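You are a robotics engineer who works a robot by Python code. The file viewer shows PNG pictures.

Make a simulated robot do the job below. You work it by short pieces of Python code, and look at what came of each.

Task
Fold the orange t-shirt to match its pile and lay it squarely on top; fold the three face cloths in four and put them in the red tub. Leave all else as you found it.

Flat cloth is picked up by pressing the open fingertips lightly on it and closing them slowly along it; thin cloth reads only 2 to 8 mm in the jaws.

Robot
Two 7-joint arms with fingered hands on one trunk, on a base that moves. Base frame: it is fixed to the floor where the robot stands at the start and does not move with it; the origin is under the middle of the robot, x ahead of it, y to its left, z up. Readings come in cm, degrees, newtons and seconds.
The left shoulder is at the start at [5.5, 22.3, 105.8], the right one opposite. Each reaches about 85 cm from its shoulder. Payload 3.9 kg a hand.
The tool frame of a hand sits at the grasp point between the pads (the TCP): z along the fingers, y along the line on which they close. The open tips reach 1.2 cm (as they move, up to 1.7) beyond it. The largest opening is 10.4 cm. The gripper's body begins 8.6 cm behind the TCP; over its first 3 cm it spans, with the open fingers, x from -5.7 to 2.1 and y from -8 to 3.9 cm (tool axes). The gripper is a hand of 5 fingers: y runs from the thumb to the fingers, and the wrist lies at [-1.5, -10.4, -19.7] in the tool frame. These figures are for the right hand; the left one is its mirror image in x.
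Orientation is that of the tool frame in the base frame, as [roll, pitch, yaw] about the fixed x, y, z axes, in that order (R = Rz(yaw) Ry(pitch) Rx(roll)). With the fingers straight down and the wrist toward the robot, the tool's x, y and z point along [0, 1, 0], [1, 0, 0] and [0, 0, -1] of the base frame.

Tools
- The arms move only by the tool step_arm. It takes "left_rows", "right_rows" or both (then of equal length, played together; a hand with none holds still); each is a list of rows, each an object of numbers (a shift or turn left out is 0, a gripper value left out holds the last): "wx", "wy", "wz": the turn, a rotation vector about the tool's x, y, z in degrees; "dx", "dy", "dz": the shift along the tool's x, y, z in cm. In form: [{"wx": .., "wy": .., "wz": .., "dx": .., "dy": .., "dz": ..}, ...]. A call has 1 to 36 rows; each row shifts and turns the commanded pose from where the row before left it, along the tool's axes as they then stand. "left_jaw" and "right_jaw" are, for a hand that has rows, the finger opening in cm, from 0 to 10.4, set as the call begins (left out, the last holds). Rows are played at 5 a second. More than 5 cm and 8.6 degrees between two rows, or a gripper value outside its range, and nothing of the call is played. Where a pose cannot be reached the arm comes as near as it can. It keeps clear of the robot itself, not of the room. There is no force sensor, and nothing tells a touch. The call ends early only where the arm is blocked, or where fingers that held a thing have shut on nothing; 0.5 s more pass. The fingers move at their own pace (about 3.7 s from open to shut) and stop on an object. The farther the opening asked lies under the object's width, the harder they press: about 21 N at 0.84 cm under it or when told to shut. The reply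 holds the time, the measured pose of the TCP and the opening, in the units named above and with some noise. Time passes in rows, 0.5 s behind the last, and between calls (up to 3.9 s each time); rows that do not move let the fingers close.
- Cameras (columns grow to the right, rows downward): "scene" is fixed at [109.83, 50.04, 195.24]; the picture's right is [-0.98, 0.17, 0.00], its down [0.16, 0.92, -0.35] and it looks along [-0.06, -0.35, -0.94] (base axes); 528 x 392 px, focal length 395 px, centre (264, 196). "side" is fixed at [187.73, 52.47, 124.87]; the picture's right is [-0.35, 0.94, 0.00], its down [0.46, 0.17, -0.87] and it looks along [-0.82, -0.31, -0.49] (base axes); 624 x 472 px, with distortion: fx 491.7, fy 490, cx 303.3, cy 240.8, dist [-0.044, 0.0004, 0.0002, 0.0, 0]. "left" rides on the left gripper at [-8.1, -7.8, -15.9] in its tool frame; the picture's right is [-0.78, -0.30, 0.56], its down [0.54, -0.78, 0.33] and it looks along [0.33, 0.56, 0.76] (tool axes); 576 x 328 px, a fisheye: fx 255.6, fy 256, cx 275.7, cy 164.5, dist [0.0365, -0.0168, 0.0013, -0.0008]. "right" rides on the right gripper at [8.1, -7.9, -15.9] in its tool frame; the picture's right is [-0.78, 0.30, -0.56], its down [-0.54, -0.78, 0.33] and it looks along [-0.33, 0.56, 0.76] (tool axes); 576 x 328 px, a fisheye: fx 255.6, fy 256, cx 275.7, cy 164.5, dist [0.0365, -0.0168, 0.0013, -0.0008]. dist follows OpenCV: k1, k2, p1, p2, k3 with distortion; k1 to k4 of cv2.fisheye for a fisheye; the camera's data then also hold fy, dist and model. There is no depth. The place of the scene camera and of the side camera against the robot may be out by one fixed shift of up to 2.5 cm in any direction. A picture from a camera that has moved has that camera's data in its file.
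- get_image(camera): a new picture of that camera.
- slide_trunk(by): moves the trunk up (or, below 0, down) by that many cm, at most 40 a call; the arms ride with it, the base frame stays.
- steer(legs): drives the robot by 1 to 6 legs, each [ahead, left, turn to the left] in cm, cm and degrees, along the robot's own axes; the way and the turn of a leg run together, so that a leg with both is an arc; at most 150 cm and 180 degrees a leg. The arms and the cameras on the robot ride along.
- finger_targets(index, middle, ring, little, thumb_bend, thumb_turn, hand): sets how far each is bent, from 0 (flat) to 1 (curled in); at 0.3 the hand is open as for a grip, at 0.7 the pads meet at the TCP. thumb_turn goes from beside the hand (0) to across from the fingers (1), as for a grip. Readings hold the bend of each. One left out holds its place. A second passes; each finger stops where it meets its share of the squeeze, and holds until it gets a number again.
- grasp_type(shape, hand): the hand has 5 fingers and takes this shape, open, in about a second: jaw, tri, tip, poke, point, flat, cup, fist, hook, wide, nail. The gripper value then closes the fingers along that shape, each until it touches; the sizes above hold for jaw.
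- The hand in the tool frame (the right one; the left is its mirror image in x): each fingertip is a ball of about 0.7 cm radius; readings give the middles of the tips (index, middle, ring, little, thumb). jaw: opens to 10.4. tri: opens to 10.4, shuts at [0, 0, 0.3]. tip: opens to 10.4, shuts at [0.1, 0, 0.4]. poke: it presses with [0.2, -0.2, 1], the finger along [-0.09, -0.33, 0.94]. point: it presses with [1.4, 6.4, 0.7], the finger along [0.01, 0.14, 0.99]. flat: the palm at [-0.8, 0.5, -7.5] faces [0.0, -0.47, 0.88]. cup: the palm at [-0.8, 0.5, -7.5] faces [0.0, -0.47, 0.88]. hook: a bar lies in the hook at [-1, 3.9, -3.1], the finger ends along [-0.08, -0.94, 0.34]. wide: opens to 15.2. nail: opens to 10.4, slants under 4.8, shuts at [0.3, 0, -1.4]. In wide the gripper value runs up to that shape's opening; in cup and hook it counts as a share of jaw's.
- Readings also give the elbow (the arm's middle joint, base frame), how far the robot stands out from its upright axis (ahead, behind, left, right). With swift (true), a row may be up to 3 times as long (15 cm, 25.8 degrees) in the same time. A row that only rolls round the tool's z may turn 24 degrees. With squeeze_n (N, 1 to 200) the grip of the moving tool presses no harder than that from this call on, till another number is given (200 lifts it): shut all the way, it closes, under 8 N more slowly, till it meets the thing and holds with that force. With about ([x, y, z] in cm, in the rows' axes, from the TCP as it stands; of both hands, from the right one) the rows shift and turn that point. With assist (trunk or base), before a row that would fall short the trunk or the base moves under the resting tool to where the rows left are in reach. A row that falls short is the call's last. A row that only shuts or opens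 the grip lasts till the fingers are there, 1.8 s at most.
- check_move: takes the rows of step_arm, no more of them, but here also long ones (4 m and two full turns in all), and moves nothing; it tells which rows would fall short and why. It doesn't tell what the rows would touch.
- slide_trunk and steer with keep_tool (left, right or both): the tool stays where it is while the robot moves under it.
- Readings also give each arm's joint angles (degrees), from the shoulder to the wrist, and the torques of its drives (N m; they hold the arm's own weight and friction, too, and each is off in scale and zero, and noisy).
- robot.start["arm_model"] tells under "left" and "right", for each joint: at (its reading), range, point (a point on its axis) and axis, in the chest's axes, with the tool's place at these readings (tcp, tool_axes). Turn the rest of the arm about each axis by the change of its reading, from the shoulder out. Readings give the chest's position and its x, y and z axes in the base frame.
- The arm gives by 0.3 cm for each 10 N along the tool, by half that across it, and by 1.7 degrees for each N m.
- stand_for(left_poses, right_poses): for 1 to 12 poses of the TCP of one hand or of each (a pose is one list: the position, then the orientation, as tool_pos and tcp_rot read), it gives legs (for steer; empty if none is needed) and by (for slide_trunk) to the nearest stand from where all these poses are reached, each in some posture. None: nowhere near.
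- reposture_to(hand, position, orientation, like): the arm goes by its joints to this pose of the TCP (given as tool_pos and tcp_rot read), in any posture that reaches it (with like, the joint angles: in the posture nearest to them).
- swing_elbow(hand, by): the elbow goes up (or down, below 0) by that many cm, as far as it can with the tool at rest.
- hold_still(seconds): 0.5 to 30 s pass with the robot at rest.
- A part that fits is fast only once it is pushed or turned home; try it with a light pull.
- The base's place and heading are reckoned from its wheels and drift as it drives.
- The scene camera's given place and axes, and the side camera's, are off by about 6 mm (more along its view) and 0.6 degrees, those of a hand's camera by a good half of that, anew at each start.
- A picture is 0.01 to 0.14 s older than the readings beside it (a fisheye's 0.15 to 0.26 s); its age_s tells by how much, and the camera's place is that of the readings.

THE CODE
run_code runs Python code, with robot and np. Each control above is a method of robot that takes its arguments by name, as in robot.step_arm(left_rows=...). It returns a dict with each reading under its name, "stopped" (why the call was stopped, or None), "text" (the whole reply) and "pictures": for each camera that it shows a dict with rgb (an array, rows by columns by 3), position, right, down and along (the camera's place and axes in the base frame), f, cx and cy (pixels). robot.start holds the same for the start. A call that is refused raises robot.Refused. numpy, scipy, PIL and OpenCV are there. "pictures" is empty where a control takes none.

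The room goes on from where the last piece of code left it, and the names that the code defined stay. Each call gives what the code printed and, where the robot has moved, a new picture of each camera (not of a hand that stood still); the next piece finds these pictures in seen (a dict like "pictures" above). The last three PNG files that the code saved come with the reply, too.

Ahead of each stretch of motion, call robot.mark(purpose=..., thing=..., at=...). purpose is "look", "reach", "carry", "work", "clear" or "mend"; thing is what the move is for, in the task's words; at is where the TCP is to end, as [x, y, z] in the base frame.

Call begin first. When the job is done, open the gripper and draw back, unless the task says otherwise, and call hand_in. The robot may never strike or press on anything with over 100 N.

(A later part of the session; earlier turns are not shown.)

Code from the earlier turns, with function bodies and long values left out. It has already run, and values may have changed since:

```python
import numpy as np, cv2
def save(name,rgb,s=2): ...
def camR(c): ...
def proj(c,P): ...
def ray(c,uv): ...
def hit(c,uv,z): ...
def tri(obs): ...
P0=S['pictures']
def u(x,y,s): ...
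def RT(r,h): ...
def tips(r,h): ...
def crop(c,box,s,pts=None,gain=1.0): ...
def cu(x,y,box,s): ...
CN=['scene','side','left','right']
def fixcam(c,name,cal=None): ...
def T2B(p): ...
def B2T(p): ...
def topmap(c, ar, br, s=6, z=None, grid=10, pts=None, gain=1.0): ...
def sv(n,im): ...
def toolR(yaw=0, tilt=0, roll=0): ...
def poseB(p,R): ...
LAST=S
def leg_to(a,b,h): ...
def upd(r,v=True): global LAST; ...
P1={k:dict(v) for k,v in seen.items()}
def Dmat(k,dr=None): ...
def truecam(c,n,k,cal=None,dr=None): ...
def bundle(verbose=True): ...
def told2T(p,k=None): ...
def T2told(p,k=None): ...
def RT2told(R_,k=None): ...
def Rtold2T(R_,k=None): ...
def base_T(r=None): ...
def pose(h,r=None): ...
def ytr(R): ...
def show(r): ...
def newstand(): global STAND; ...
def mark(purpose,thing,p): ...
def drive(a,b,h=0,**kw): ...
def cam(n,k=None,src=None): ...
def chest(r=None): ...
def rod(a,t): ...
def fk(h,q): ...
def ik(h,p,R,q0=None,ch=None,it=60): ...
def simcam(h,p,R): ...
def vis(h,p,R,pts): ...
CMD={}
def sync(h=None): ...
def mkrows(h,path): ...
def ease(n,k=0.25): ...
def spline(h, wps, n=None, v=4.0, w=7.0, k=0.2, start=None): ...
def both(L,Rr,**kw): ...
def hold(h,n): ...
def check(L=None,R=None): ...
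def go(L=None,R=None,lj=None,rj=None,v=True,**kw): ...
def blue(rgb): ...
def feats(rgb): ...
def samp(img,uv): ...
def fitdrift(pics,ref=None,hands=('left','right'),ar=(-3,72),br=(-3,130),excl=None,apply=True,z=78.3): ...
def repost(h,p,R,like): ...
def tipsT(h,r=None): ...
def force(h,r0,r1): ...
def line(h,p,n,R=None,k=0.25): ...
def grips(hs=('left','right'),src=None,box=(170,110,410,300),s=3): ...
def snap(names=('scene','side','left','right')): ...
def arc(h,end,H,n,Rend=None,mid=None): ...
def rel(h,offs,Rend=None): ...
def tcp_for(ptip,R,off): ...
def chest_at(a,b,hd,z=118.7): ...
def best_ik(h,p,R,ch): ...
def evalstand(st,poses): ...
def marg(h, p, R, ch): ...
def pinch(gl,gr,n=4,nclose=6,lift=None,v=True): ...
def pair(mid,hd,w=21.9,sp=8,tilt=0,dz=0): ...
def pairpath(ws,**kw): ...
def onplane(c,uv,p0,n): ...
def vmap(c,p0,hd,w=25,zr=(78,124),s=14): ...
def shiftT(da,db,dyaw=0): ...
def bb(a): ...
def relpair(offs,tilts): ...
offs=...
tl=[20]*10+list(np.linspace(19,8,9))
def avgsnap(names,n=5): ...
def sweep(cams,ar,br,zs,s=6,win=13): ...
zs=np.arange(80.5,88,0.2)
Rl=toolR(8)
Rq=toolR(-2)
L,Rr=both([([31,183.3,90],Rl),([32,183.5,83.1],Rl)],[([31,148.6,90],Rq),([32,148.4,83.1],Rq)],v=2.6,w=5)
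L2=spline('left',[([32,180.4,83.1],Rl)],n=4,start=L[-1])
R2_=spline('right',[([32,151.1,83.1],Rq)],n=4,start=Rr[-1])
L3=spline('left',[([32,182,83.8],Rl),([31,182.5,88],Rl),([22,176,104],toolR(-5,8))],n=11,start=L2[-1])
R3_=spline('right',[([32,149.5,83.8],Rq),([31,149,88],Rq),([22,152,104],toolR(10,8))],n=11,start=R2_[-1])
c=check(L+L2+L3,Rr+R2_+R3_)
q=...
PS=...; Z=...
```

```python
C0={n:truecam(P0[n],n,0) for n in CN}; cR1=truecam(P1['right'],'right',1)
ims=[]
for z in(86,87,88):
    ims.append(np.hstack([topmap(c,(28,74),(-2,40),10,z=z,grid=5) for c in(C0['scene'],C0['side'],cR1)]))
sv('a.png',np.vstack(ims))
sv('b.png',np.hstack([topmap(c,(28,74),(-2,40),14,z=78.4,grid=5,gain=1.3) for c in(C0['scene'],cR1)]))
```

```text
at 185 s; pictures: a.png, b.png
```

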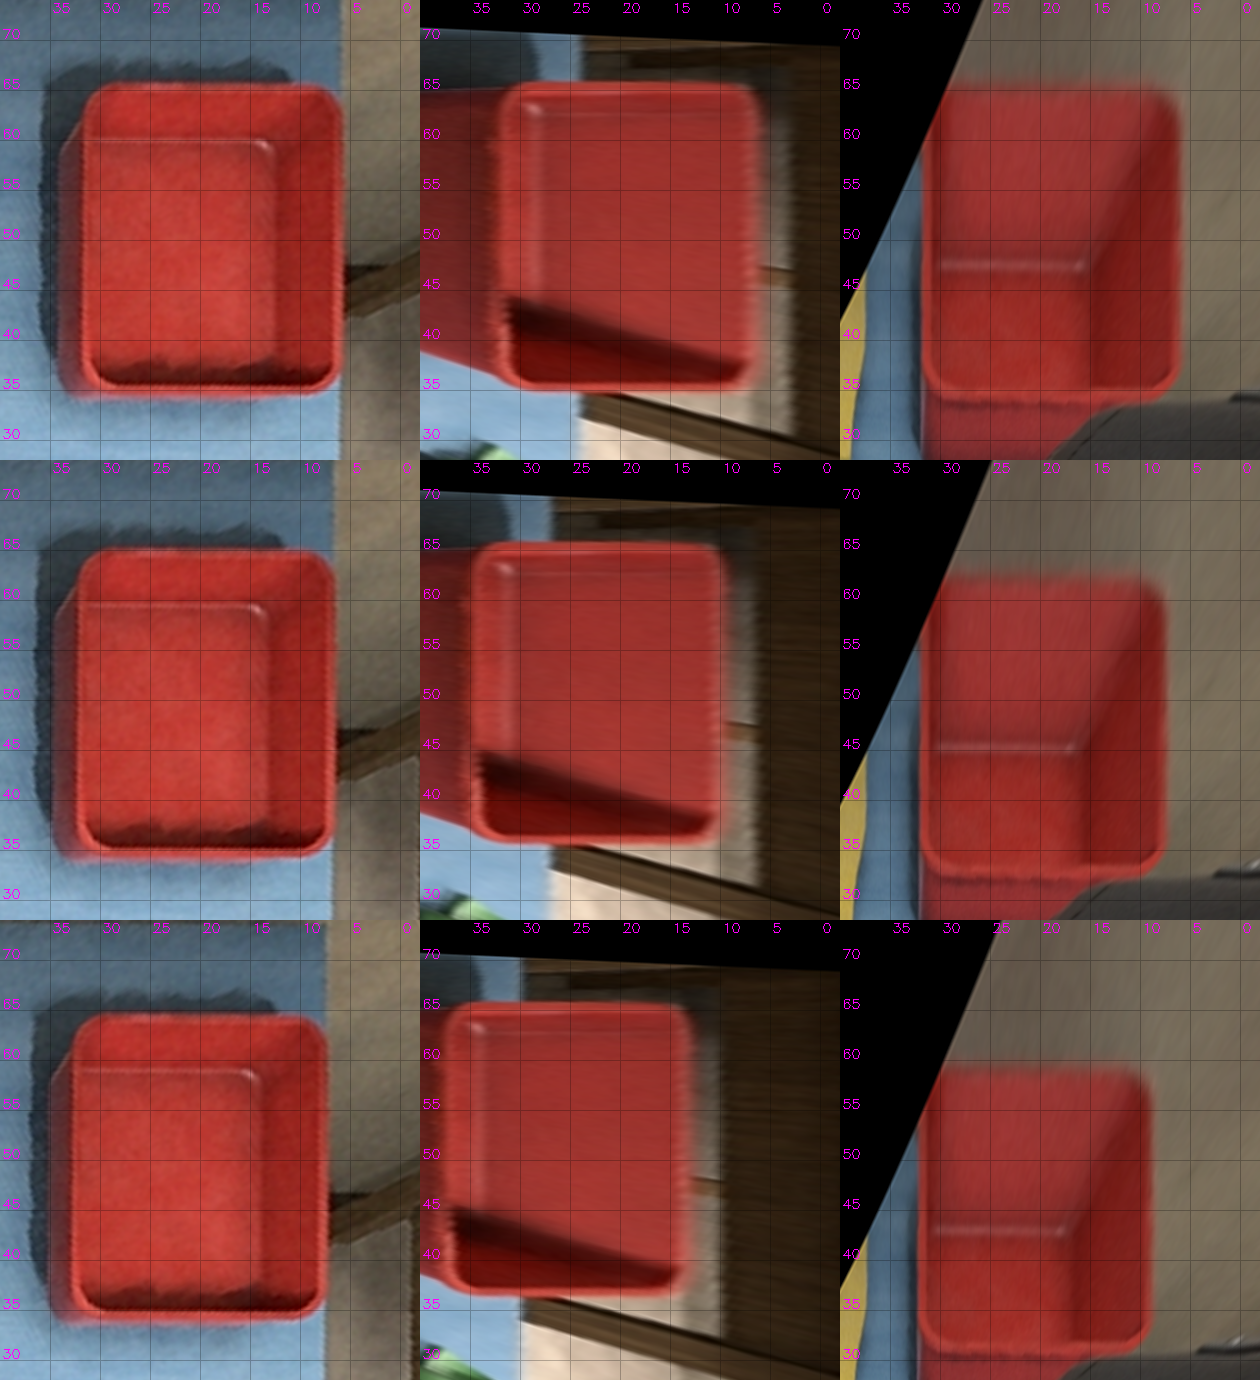

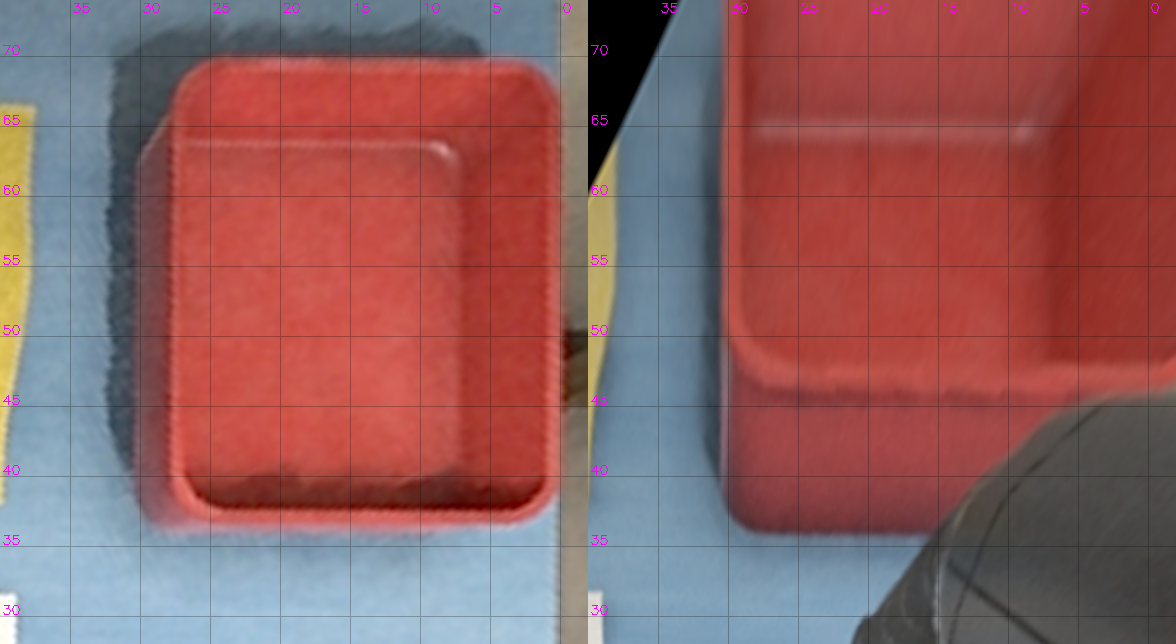

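```python
shiftT(0.0,-1.5,-1.0)
mark('reach','white face cloth',[5,64.5,83])
r=drive(-26,53,0); sync()
PX=snap(); fitdrift(PX); show(LAST)
sv('a.png',topmap(cam('scene',src=PX),(-5,75),(-5,85),13,z=78.5,grid=5))
sv('b.png',np.hstack([topmap(cam(h,src=PX),(-5,75),(25,85),11,z=78.5,grid=5) for h in('left','right')]))
```

```text
t 191.2 stopped None base [-26.8  54.2   0.5] chest z 118.89
  left [ 26.58  74.17 104.02] [-6.1  8.2 -0. ] w 8.07 q [54.1, 36.3, -32.0, 112.2, 38.3, -93.6, 34.3] elb [ -3.  95. 104.]
  right [ 26.13  50.28 104.05] [ 8.9  8.  -0. ] w 8.05 q [102.7, 28.8, -97.1, 106.7, 54.8, -71.8, 77.5] elb [  5.  18. 124.]
drift [0.5  1.14 0.63] -> [1.23 0.6  0.4 ] {'left': 531, 'right': 444} rms 0.052
t 191.2 stopped None base [-25.9  54.2   0.3] chest z 118.89
  left [ 27.57  73.98 104.02] [-6.3  8.2 -0. ] w 8.07 q [54.1, 36.3, -32.0, 112.2, 38.3, -93.6, 34.3] elb [ -1.  95. 104.]
  right [ 27.02  50.1  104.05] [ 8.7  8.  -0. ] w 8.05 q [102.7, 28.8, -97.1, 106.7, 54.8, -71.8, 77.5] elb [  5.  18. 124.]
at 191 s; pictures: scene, right, left, side, a.png, b.png
```

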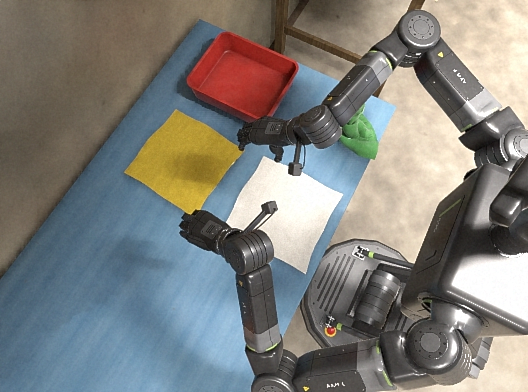

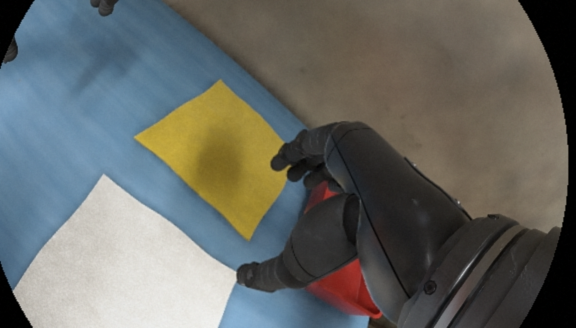

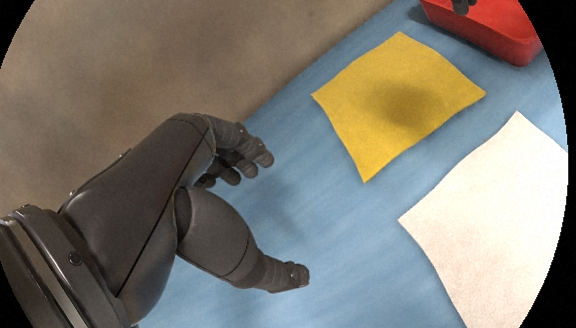

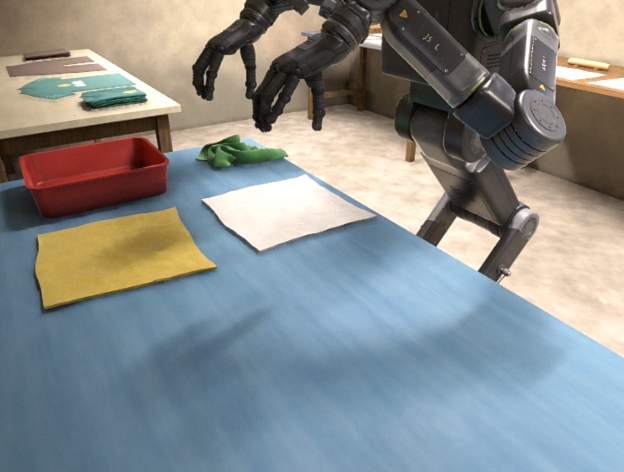

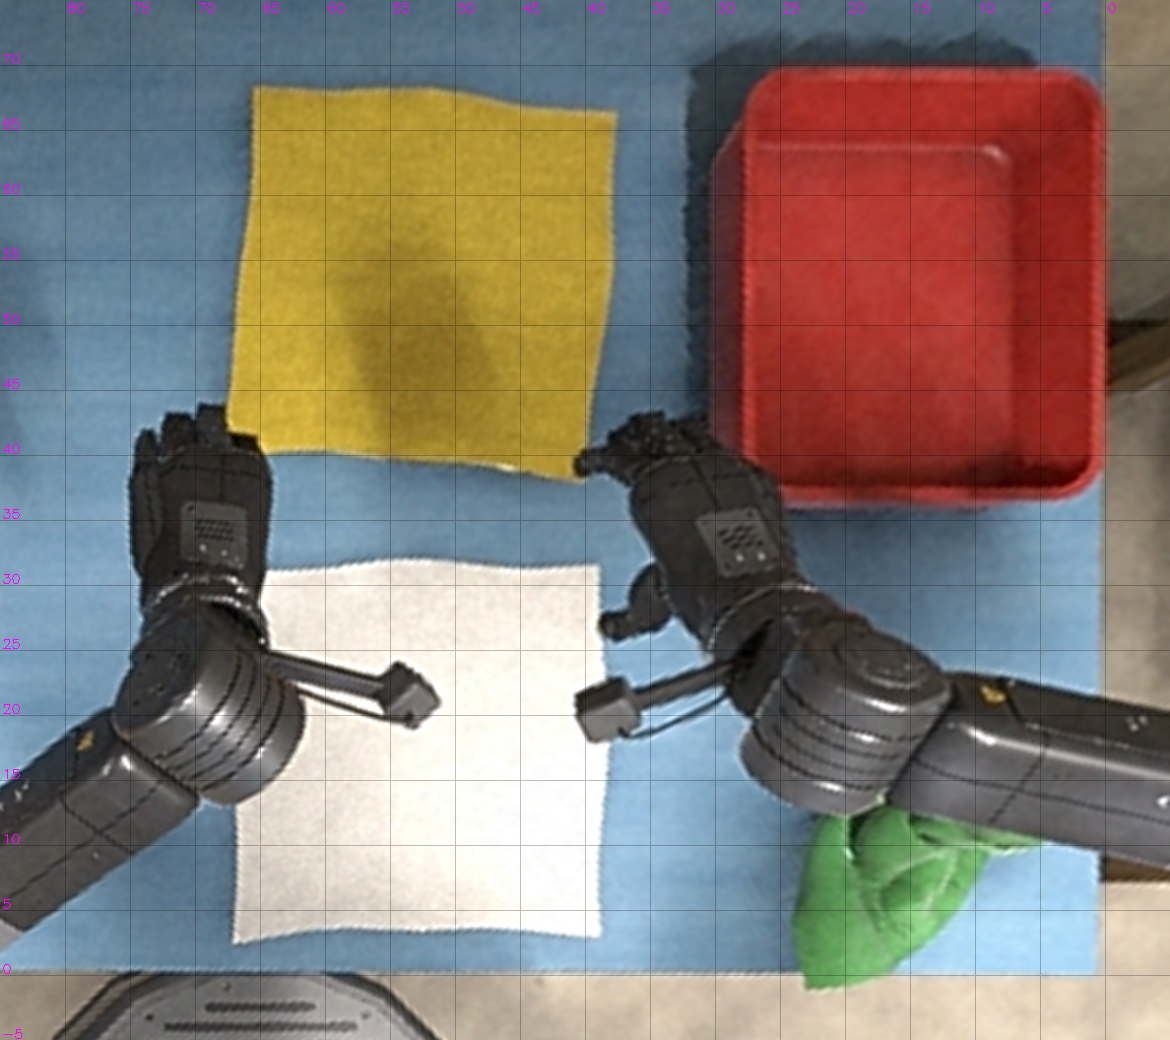

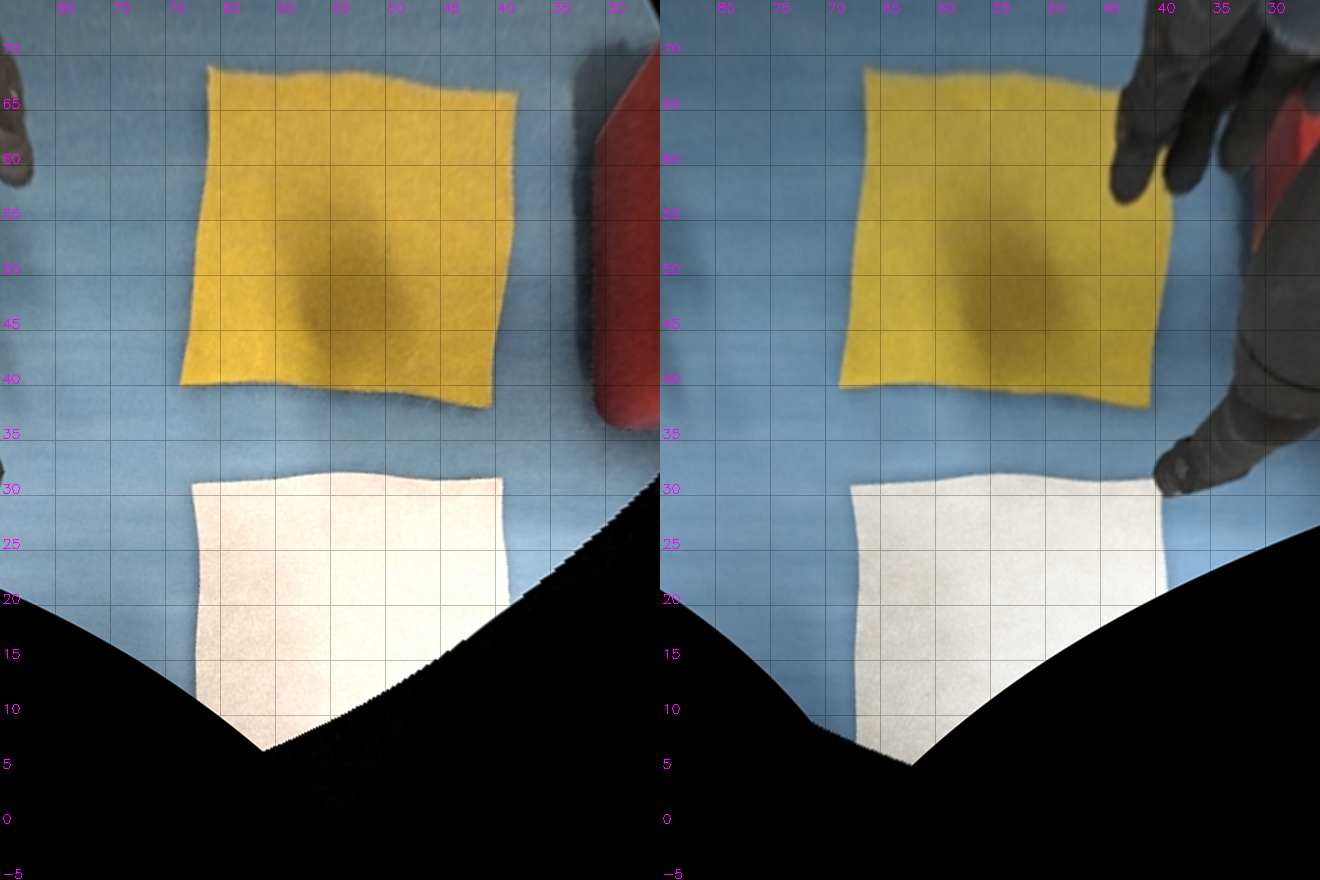

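```python
fitdrift(PX,ref=C0['scene'],br=(30,72)); show(LAST)
RL=toolR(-5); RR=toolR(5)
gl=np.array([5.1,64.6,79.05]); gr=np.array([5.4,41.2,79.05])
L,Rr=both([(gl+[3,1,10],RL),(gl+[0,0,3],RL)],[(gr+[3,0,10],RR),(gr+[0,0,3],RR)])
L2=spline('left',[(gl,RL),(gl+[3,0,7],toolR(-5,-10)),(gl+[11,0,11],toolR(-5,-20)),(gl+[21,0,2],toolR(-5,-25))],start=L[-1],v=4); R2_=spline('right',[(gr,RR),(gr+[3,0,7],toolR(5,-10)),(gr+[11,0,11],toolR(5,-20)),(gr+[21,0,2],toolR(5,-25))],start=Rr[-1],v=4)
print(len(L),check(L+L2,Rr+R2_)[:400])
for h,pp in(('left',L+L2),('right',Rr+R2_)):
    q=None
    for i,(p,R) in enumerate(pp):
        q,e,el=ik(h,p,R,q)
        if i%4==3: print(h,i,q.round(0),round(e,1),el.round(0))
```

```text
drift [1.23 0.6  0.4 ] -> [ 1.39  0.87 -0.41] {'left': 1159, 'right': 1027} rms 0.062
t 191.2 stopped None base [-25.9  54.5  -0.5] chest z 118.89
  left [ 27.8   73.53 104.02] [-7.1  8.2  0. ] w 8.07 q [54.1, 36.3, -32.0, 112.2, 38.3, -93.6, 34.3] elb [ -1.  95. 104.]
  right [ 26.91  49.66 104.05] [ 7.9  8.  -0. ] w 8.05 q [102.7, 28.8, -97.1, 106.7, 54.8, -71.8, 77.5] elb [  5.  18. 124.]
11 every row is in reach
left fingertips at the last pose, as now bent (base frame): [[111.2, 14.0, 78.7], [112.4, 15.2, 78.7], [113.7, 16.2, 79.0], [115.2, 16.8, 80.3], [105.3, 20.2, 82.8]]
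right fingertips at the last pose, as now bent (base frame): [[98.3, -3.2, 78.7], [97.4, -4.6, 78.7], [96.8, -6.1, 79.0], [96.4, -7.8, 80.4], [90.8, 0.9, 82.8]]
left 3 [  44.   36.  -37.  132.   32. -104.   48.] 0.0 [ -4.  95. 100.]
left 7 [  29.   35.  -50.  141.   16. -104.   58.] 0.0 [-9. 94. 95.]
left 11 [ 18.  37. -60. 134.  -1. -90.  63.] 0.0 [-15.  95.  93.]
left 15 [  41.   27.  -45.  120.   35. -110.   52.] 0.0 [-4. 90. 96.]
left 19 [ 50.  18. -46.  82.  37. -96.  36.] 0.0 [ 1. 85. 99.]
right 3 [  99.   41. -101.  129.   49.  -77.   88.] 0.0 [  1.  11. 122.]
right 7 [  87.   46. -111.  140.   31.  -81.   99.] 0.0 [ -0.   9. 116.]
right 11 [  73.   43. -120.  135.   12.  -80.  106.] 0.0 [ -1.  11. 110.]
right 15 [  94.   42. -108.  120.   63.  -70.   80.] 0.0 [  1.  11. 119.]
right 19 [  87.   28. -107.   81.   78.  -62.   53.] 0.0 [  5.  18. 116.]
at 191 s; pictures: scene, side
```

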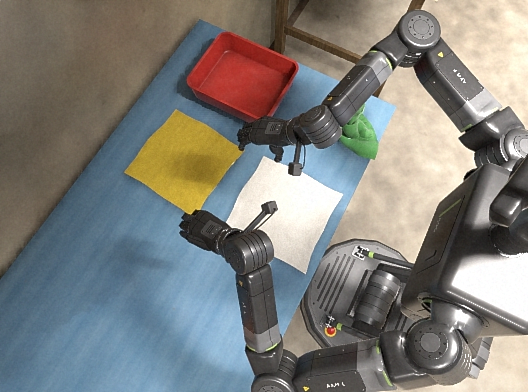

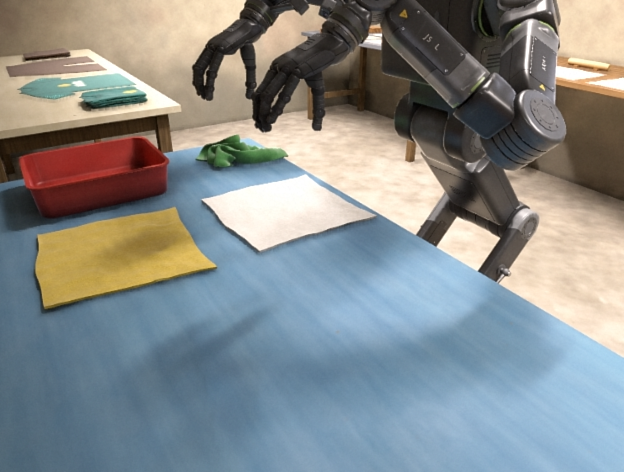

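```python
print(gl,gr,len(L),len(Rr))
print(pose('left'),pose('right'))
```

```text
[ 5.1  64.6  79.05] [ 5.4  41.2  79.05] 11 11
(array([ 27.8026283 ,  73.53326651, 104.02      ]), array([[ 1.23752911e-01,  9.82167884e-01,  1.41532554e-01],
       [ 9.92313064e-01, -1.22487690e-01, -1.76507457e-02],
       [-6.93889390e-18,  1.42628934e-01, -9.89776231e-01]])) (array([ 26.91478593,  49.65808618, 104.05      ]), array([[-1.37293387e-01,  9.80890652e-01,  1.37855191e-01],
       [ 9.90530427e-01,  1.35957257e-01,  1.91075464e-02],
       [-1.38777878e-17,  1.39173101e-01, -9.90268069e-01]]))
at 191 s; pictures: none, as the robot has not moved
```

```python
PX=avgsnap(('scene','side','left','right'),4)
ims=[topmap(cam(n,src=PX),(-6,75),(0,80),7,pts=[gl,gr]) for n in ('scene','side')]
sv('a',np.hstack(ims))
ims=[topmap(cam(n,src=PX),(-6,75),(0,80),7,pts=[gl,gr]) for n in ('left','right')]
sv('b',np.hstack(ims))
sv('c',np.hstack([PX['left']['rgb'],PX['right']['rgb']]))
print([np.round(p[0],1) for p in L]);print([np.round(p[0],1) for p in Rr])
```

```text
Traceback (most recent call last):
  File "code76", line 4, in <module>
    sv('a',np.hstack(ims))
    ~~^^^^^^^^^^^^^^^^^^^^
  File "code5", line 34, in sv
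    def sv(n,im): Image.fromarray(im).save(n)
                  ~~~~~~~~~~~~~~~~~~~~~~~~^^^
ValueError: unknown file extension:
at 191 s; pictures: none, as the robot has not moved
```

```python
ims=[topmap(cam(n,src=PX),(-6,75),(0,80),7,pts=[gl,gr]) for n in ('scene','side')]
sv('a.png',np.hstack(ims))
ims=[topmap(cam(n,src=PX),(-6,75),(0,80),7,pts=[gl,gr]) for n in ('left','right')]
sv('b.png',np.hstack(ims))
sv('c.png',np.hstack([PX['left']['rgb'],PX['right']['rgb']]))
print([np.round(p[0],1) for p in L]);print([np.round(p[0],1) for p in Rr])
```

```text
[array([ 26.3,  72.9, 103.5]), array([ 23.6,  71.8, 102.4]), array([ 20.3,  70.4, 100.8]), array([17.3, 69.2, 98.8]), array([14.7, 68.1, 96.6]), array([12.2, 67.1, 94.3]), array([10.1, 66.3, 91.8]), array([ 8.2, 65.6, 89.2]), array([ 6.6, 65.1, 86.2]), array([ 5.6, 64.7, 83.5]), array([ 5.1, 64.6, 82. ])]
[array([ 25.5,  48.8, 103.5]), array([ 23. ,  47.3, 102.4]), array([ 19.9,  45.6, 100.7]), array([17.1, 44.1, 98.7]), array([14.6, 42.9, 96.5]), array([12.3, 42. , 94.2]), array([10.3, 41.4, 91.7]), array([ 8.4, 41.2, 89.1]), array([ 6.9, 41.2, 86.1]), array([ 5.9, 41.2, 83.5]), array([ 5.4, 41.2, 82. ])]
at 191 s; pictures: a.png, b.png, c.png
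```

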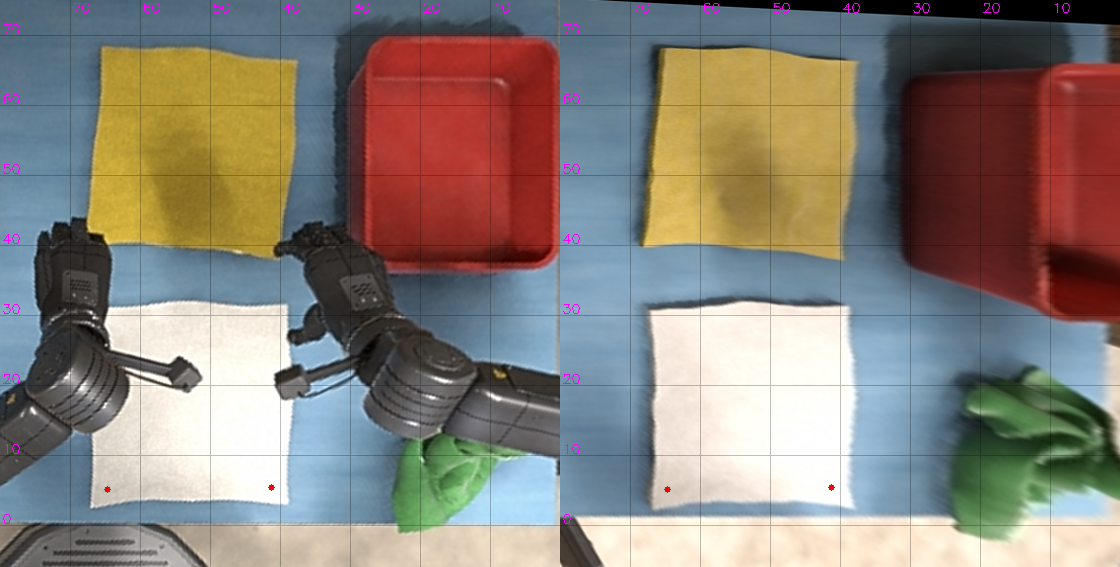

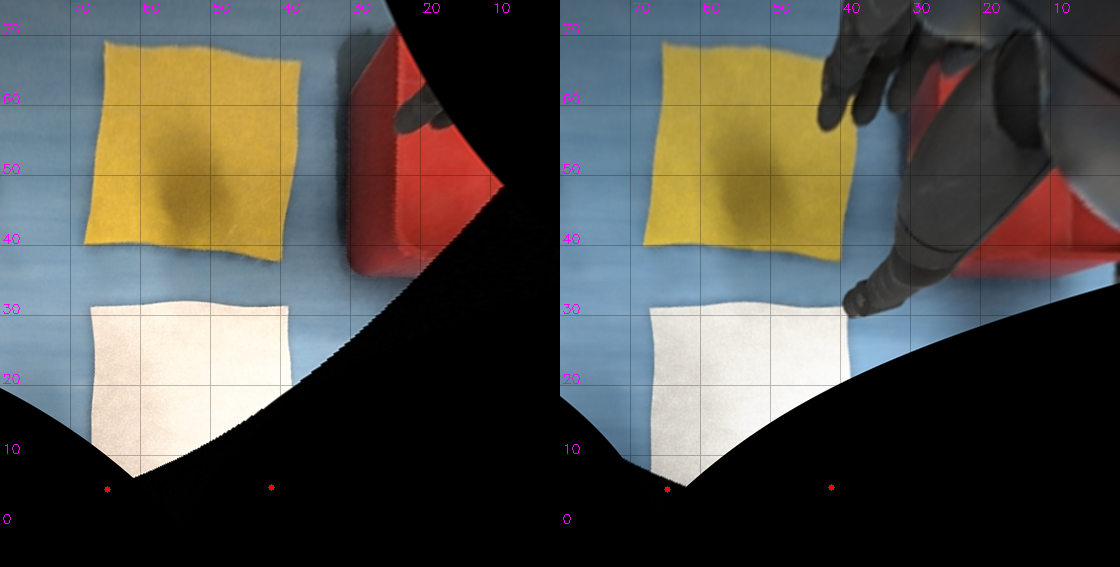

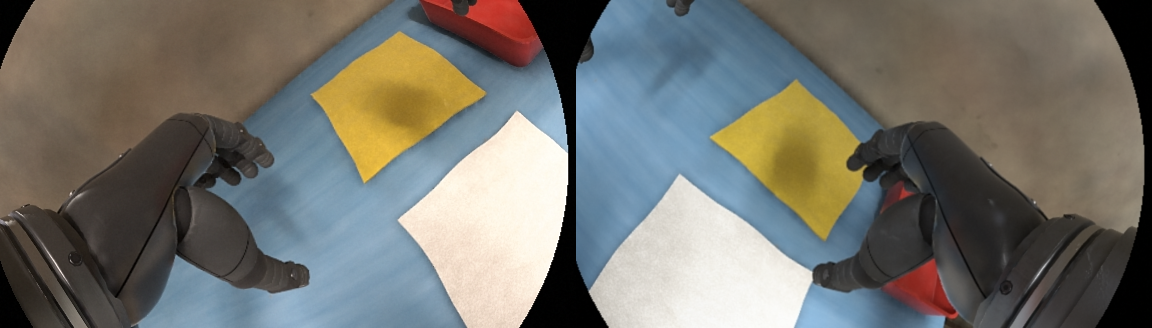

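```python
r=go(L,Rr,2.6,2.6)
PX=snap()
tp=np.vstack([tipsT('left'),tipsT('right')]);print(tp.round(2))
ims=[topmap(cam(n,src=PX),(-4,36),(32,74),12,pts=tp) for n in ('side','left','right')]
sv('a.png',np.hstack(ims))
sv('b.png',np.hstack([topmap(C0['scene'],(-6,75),(0,80),6),topmap(cam('scene',src=PX),(-6,75),(0,80),6)]))
```

```text
t 194.6 stopped None base [-25.9  54.5  -0.5] chest z 118.93
  left [ 5.14 64.63 82.07] [-5.2  0.1 -0.2] w 2.58 q [19.0, 37.0, -58.2, 137.3, 1.9, -93.4, 61.8] elb [-14.  95.  93.]
  right [ 5.46 41.23 82.04] [5.  0.  0.1] w 2.51 q [76.1, 43.5, -118.1, 137.5, 15.2, -81.3, 105.0] elb [ -1.  10. 111.]
[[ 6.99 63.8  81.64]
 [ 7.21 65.6  81.76]
 [ 7.51 67.08 82.07]
 [ 7.86 68.58 83.26]
 [ 3.11 64.85 81.76]
 [ 7.35 42.01 81.6 ]
 [ 7.52 40.27 81.65]
 [ 7.78 38.75 82.05]
 [ 8.07 37.12 83.25]
 [ 3.35 41.12 81.82]]
at 195 s; pictures: scene, right, left, side, a.png, b.png
```

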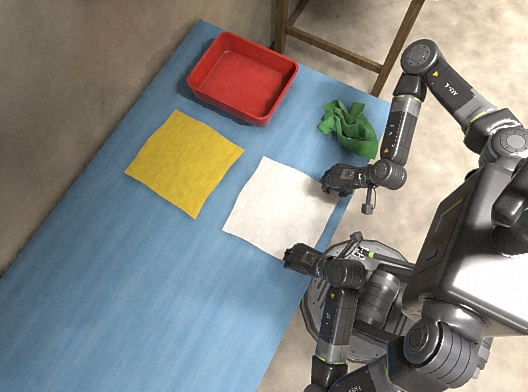

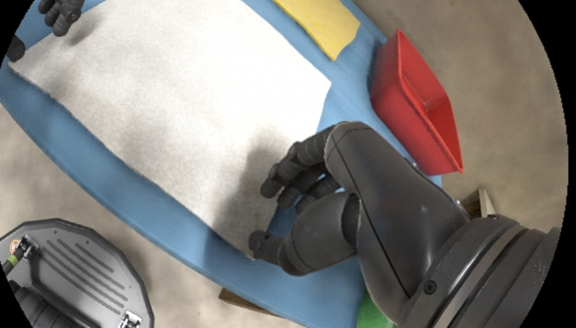

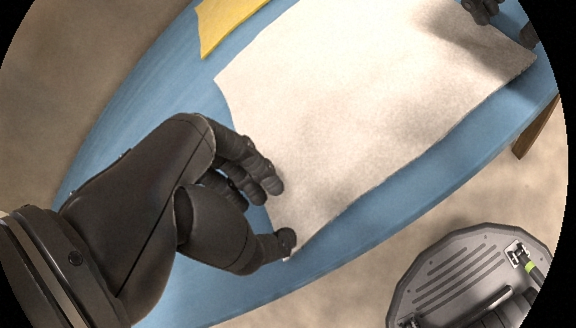

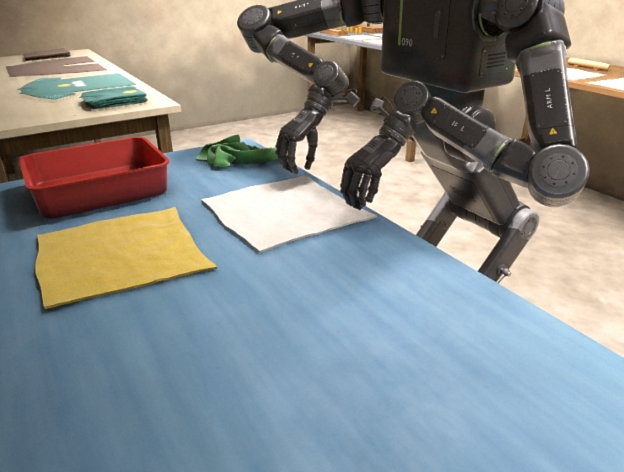

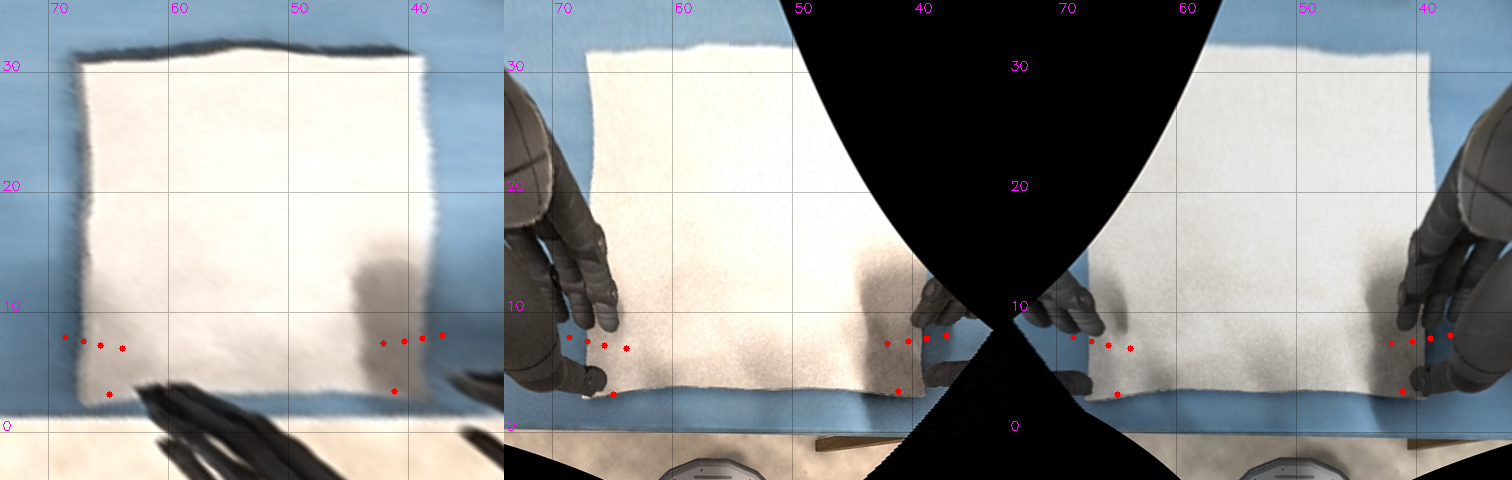

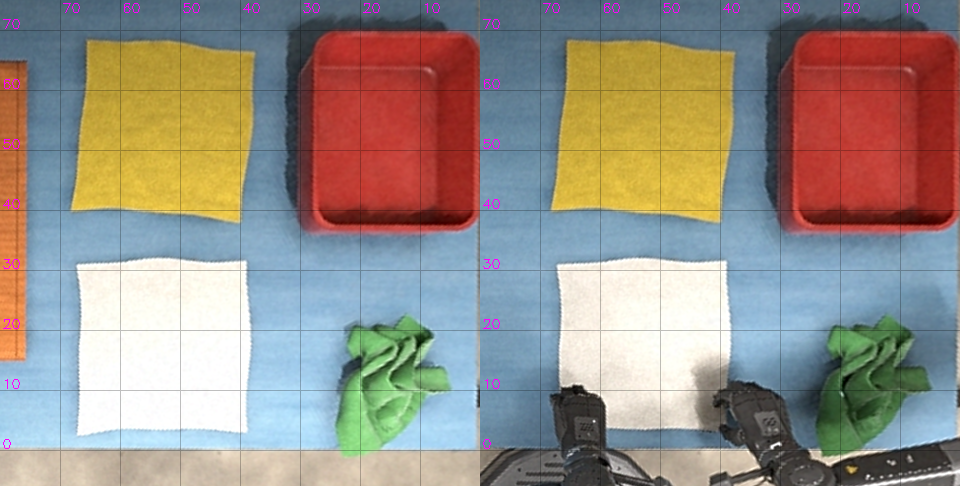

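```python
r=pinch(np.array(gl),np.array(gr),n=3,nclose=4)
PX=snap()
sv('a.png',grips(src=PX))
tp=np.vstack([tipsT('left'),tipsT('right')])
ims=[topmap(cam(n,src=PX),(-4,36),(32,74),12,pts=tp) for n in ('side','left','right')]
sv('b.png',np.hstack(ims))
```

```text
off left [ 0.03 -0.04  0.33]
  off right [0.09 0.01 0.33]
left press [ 0.03 -0.04  0.33] [[6.98, 63.73, 78.95], [7.2, 65.53, 79.08], [3.1, 64.78, 79.06]]
right press [0.09 0.01 0.33] [[7.38, 41.95, 78.9], [7.51, 40.28, 79.1], [3.38, 41.1, 79.15]]
  off right [0.1  0.2  0.44]
left shut 0.0 [[-0.52, 0.13, 0.33], [1.08, 0.43, 0.24], [2.68, 0.0, -0.01], [4.16, 0.23, -1.21], [0.37, 0.33, -0.17]]
right shut 0.0 [[0.47, 0.28, 0.48], [-1.01, 0.52, 0.48], [-2.59, -0.01, 0.0], [-4.3, 0.29, -1.13], [0.02, -1.09, 0.38]]
at 198 s; pictures: scene, right, left, side, a.png, b.png
```

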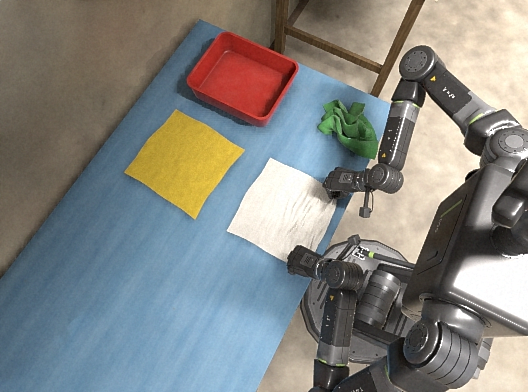

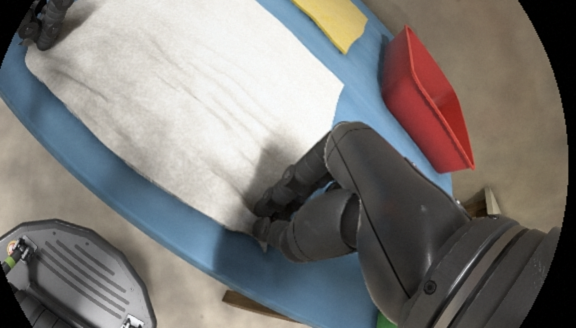

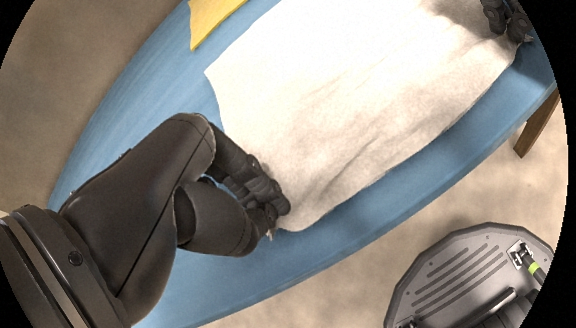

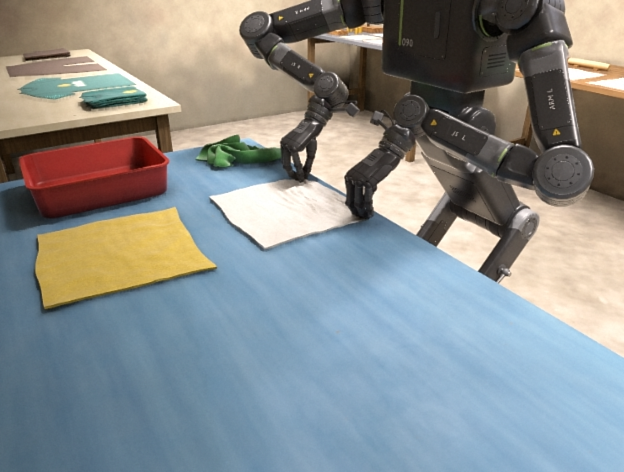

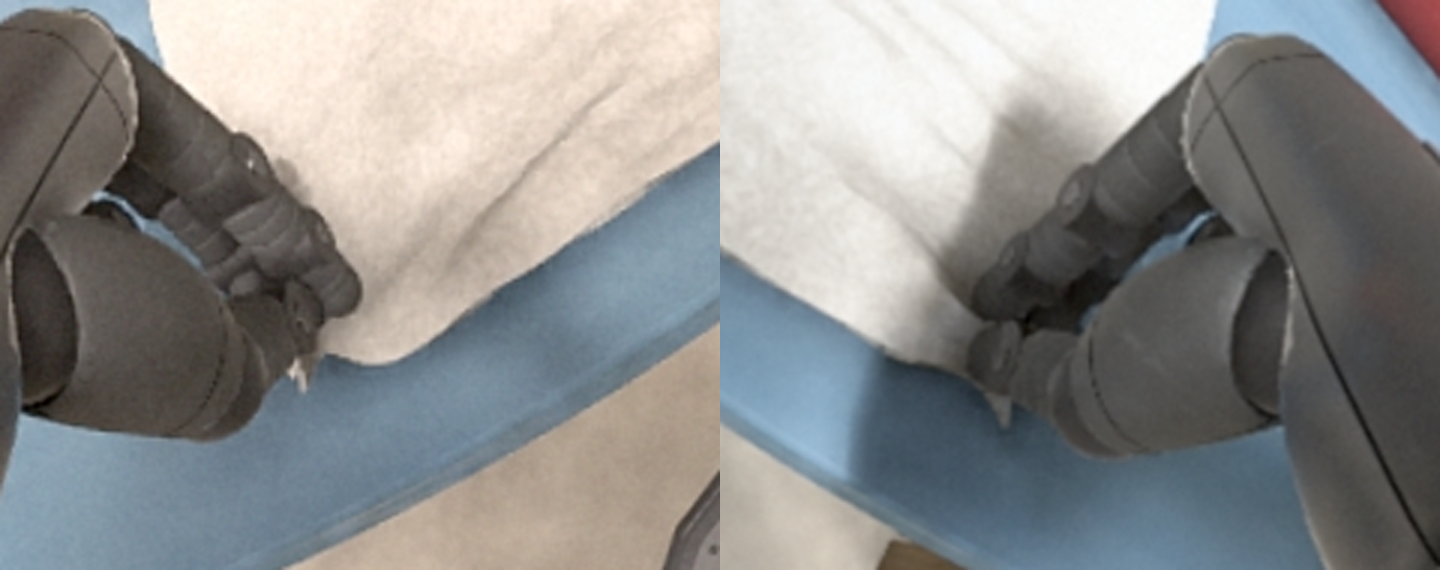

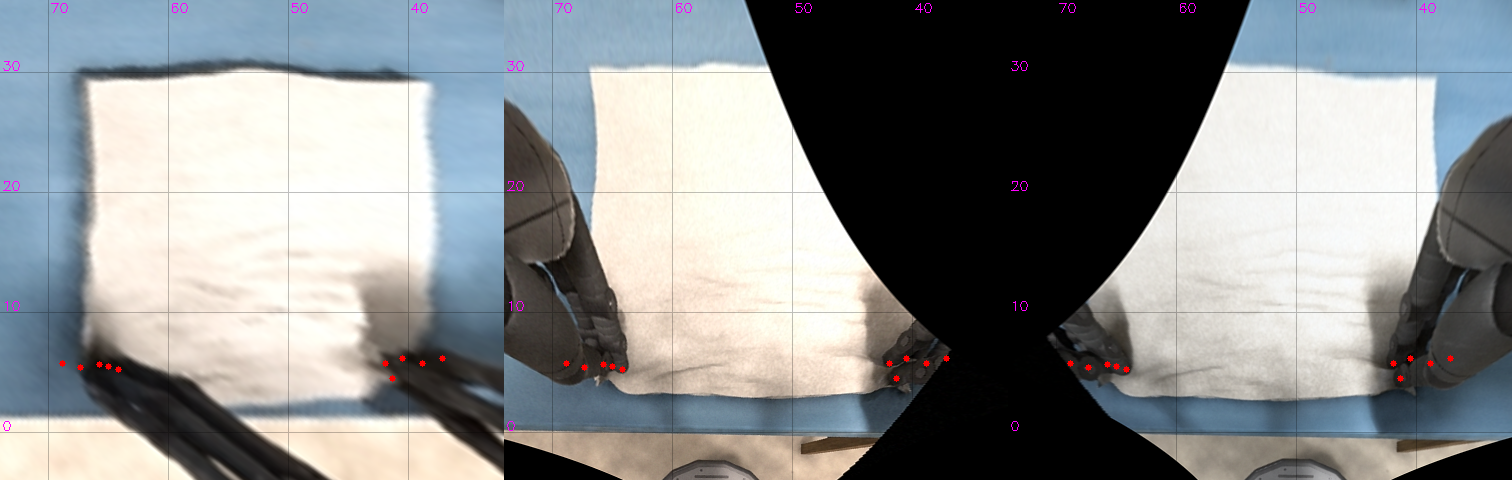

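```python
el=np.array([25.6,64.2,81.0]); er=np.array([25.3,40.6,81.0])
mark('work','white face cloth',el)
AL=arc('left',el,88.6,14,toolR(-5,-15)); AR=arc('right',er,88.6,14,toolR(5,-15))
print(check(AL,AR))
print([np.round(p[0],1).tolist() for p in AL])
r=go(AL[:8],AR[:8])
PX=snap()
sv('a.png',grips(src=PX))
sv('b.png',crop(cam('side',src=PX),(170,100,420,280),4))
```

```text
every row is in reach
left fingertips at the last pose, as now bent (base frame): [[107.7, 16.7, 80.7], [109.0, 17.8, 80.6], [109.8, 19.2, 81.0], [111.2, 19.9, 82.1], [108.4, 17.2, 81.1]]
right fingertips at the last pose, as now bent (base frame): [[93.7, -1.0, 80.5], [92.9, -2.4, 80.5], [91.8, -3.6, 81.0], [91.4, -5.2, 82.1], [92.3, -0.7, 80.9]]
[[5.3, 64.6, 79.9], [5.7, 64.6, 81.3], [6.6, 64.6, 83.1], [8.3, 64.5, 85.2], [10.3, 64.5, 86.9], [12.8, 64.5, 88.0], [15.3, 64.4, 88.6], [17.9, 64.3, 88.5], [20.4, 64.3, 87.8], [22.4, 64.3, 86.5], [24.1, 64.2, 84.7], [25.0, 64.2, 83.1], [25.4, 64.2, 81.8], [25.6, 64.2, 81.0]]
t 201.0 stopped None base [-25.9  54.5  -0.5] chest z 118.82
  left [18.04 64.37 88.44] [-5.2 -8.8 -0.1] w 0.0 q [40.8, 26.9, -45.7, 115.8, 28.5, -100.6, 48.5] elb [-4. 90. 96.]
  right [17.95 40.83 88.51] [ 5.  -8.6  0.2] w 0.0 q [92.2, 41.8, -108.2, 116.7, 52.8, -66.4, 80.5] elb [  1.  11. 118.]
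at 201 s; pictures: scene, right, left, side, a.png, b.png
```

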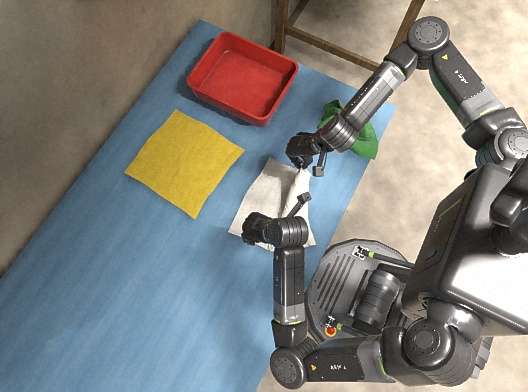

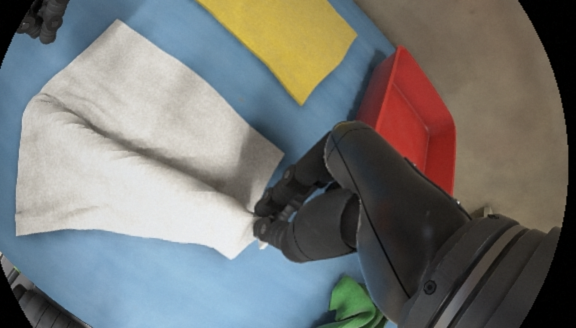

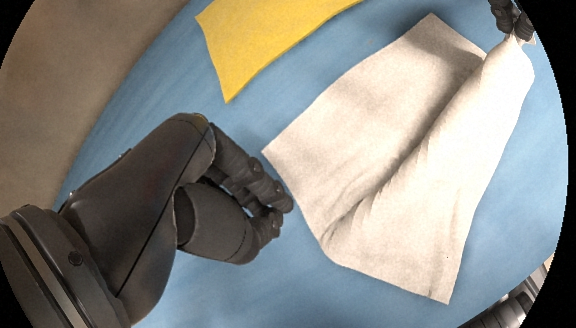

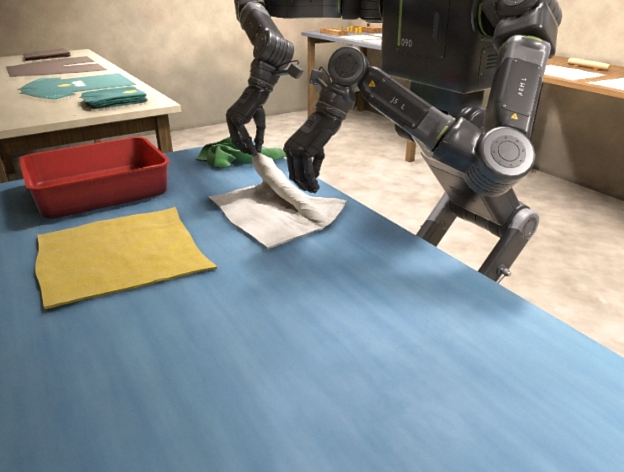

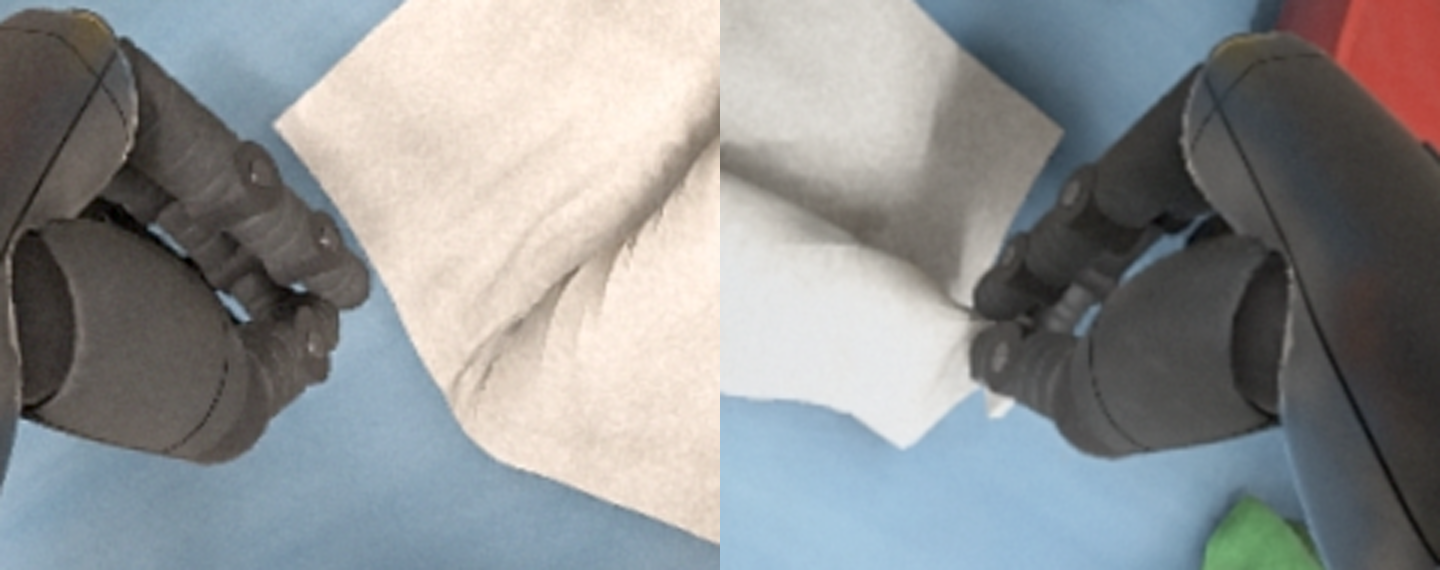

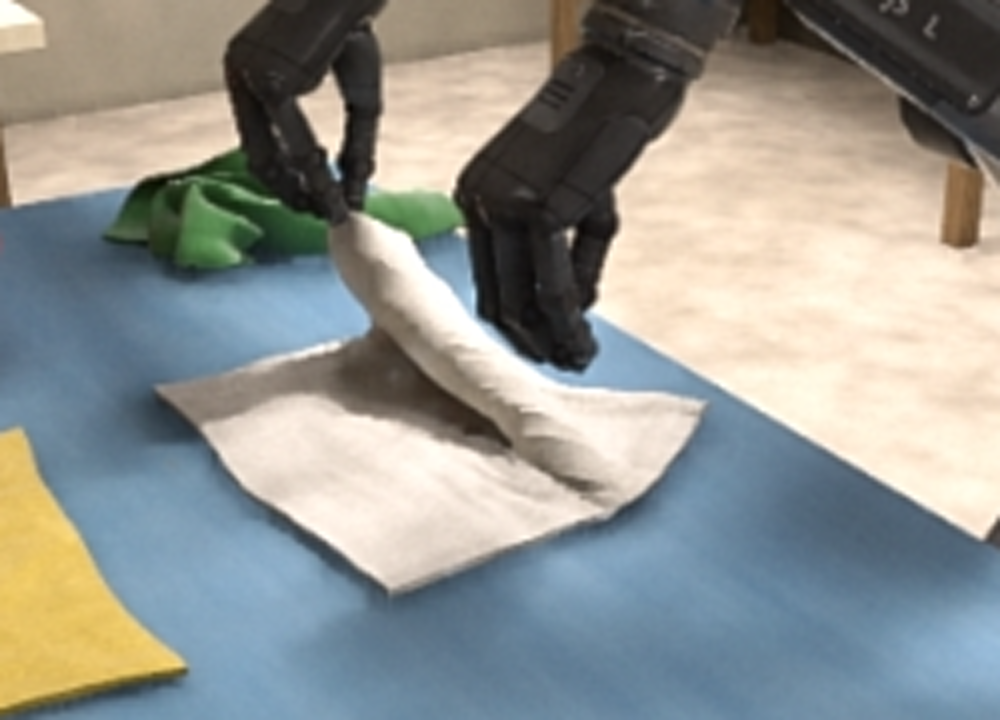

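```python
PX=avgsnap(('scene','side','left','right'),3)
ims=[topmap(cam(n,src=PX),(-4,36),(32,74),12,grid=5) for n in ('side','left','right')]
sv('b.png',np.hstack(ims))
print(LAST['left_fingertips'],LAST['right_fingertips'])
print({k:v for k,v in LAST.items() if 'bend' in k or 'finger' in k})
```

```text
[[-1.01, -0.31, 0.14], [1.21, 0.51, 0.42], [2.77, 0.33, -0.06], [4.19, 0.59, -1.18], [0.14, 0.23, -0.22]] [[0.47, 0.28, 0.48], [-1.01, 0.52, 0.48], [-2.59, -0.01, 0.0], [-4.3, 0.29, -1.13], [0.02, -1.09, 0.38]]
{'left_bend': [0.72, 0.7, 0.71, 0.71, 0.73, 1.0], 'left_fingertips': [[-1.01, -0.31, 0.14], [1.21, 0.51, 0.42], [2.77, 0.33, -0.06], [4.19, 0.59, -1.18], [0.14, 0.23, -0.22]], 'right_bend': [0.69, 0.71, 0.72, 0.72, 0.7, 1.0], 'right_fingertips': [[0.47, 0.28, 0.48], [-1.01, 0.52, 0.48], [-2.59, -0.01, 0.0], [-4.3, 0.29, -1.13], [0.02, -1.09, 0.38]]}
at 201 s; pictures: b.png
```

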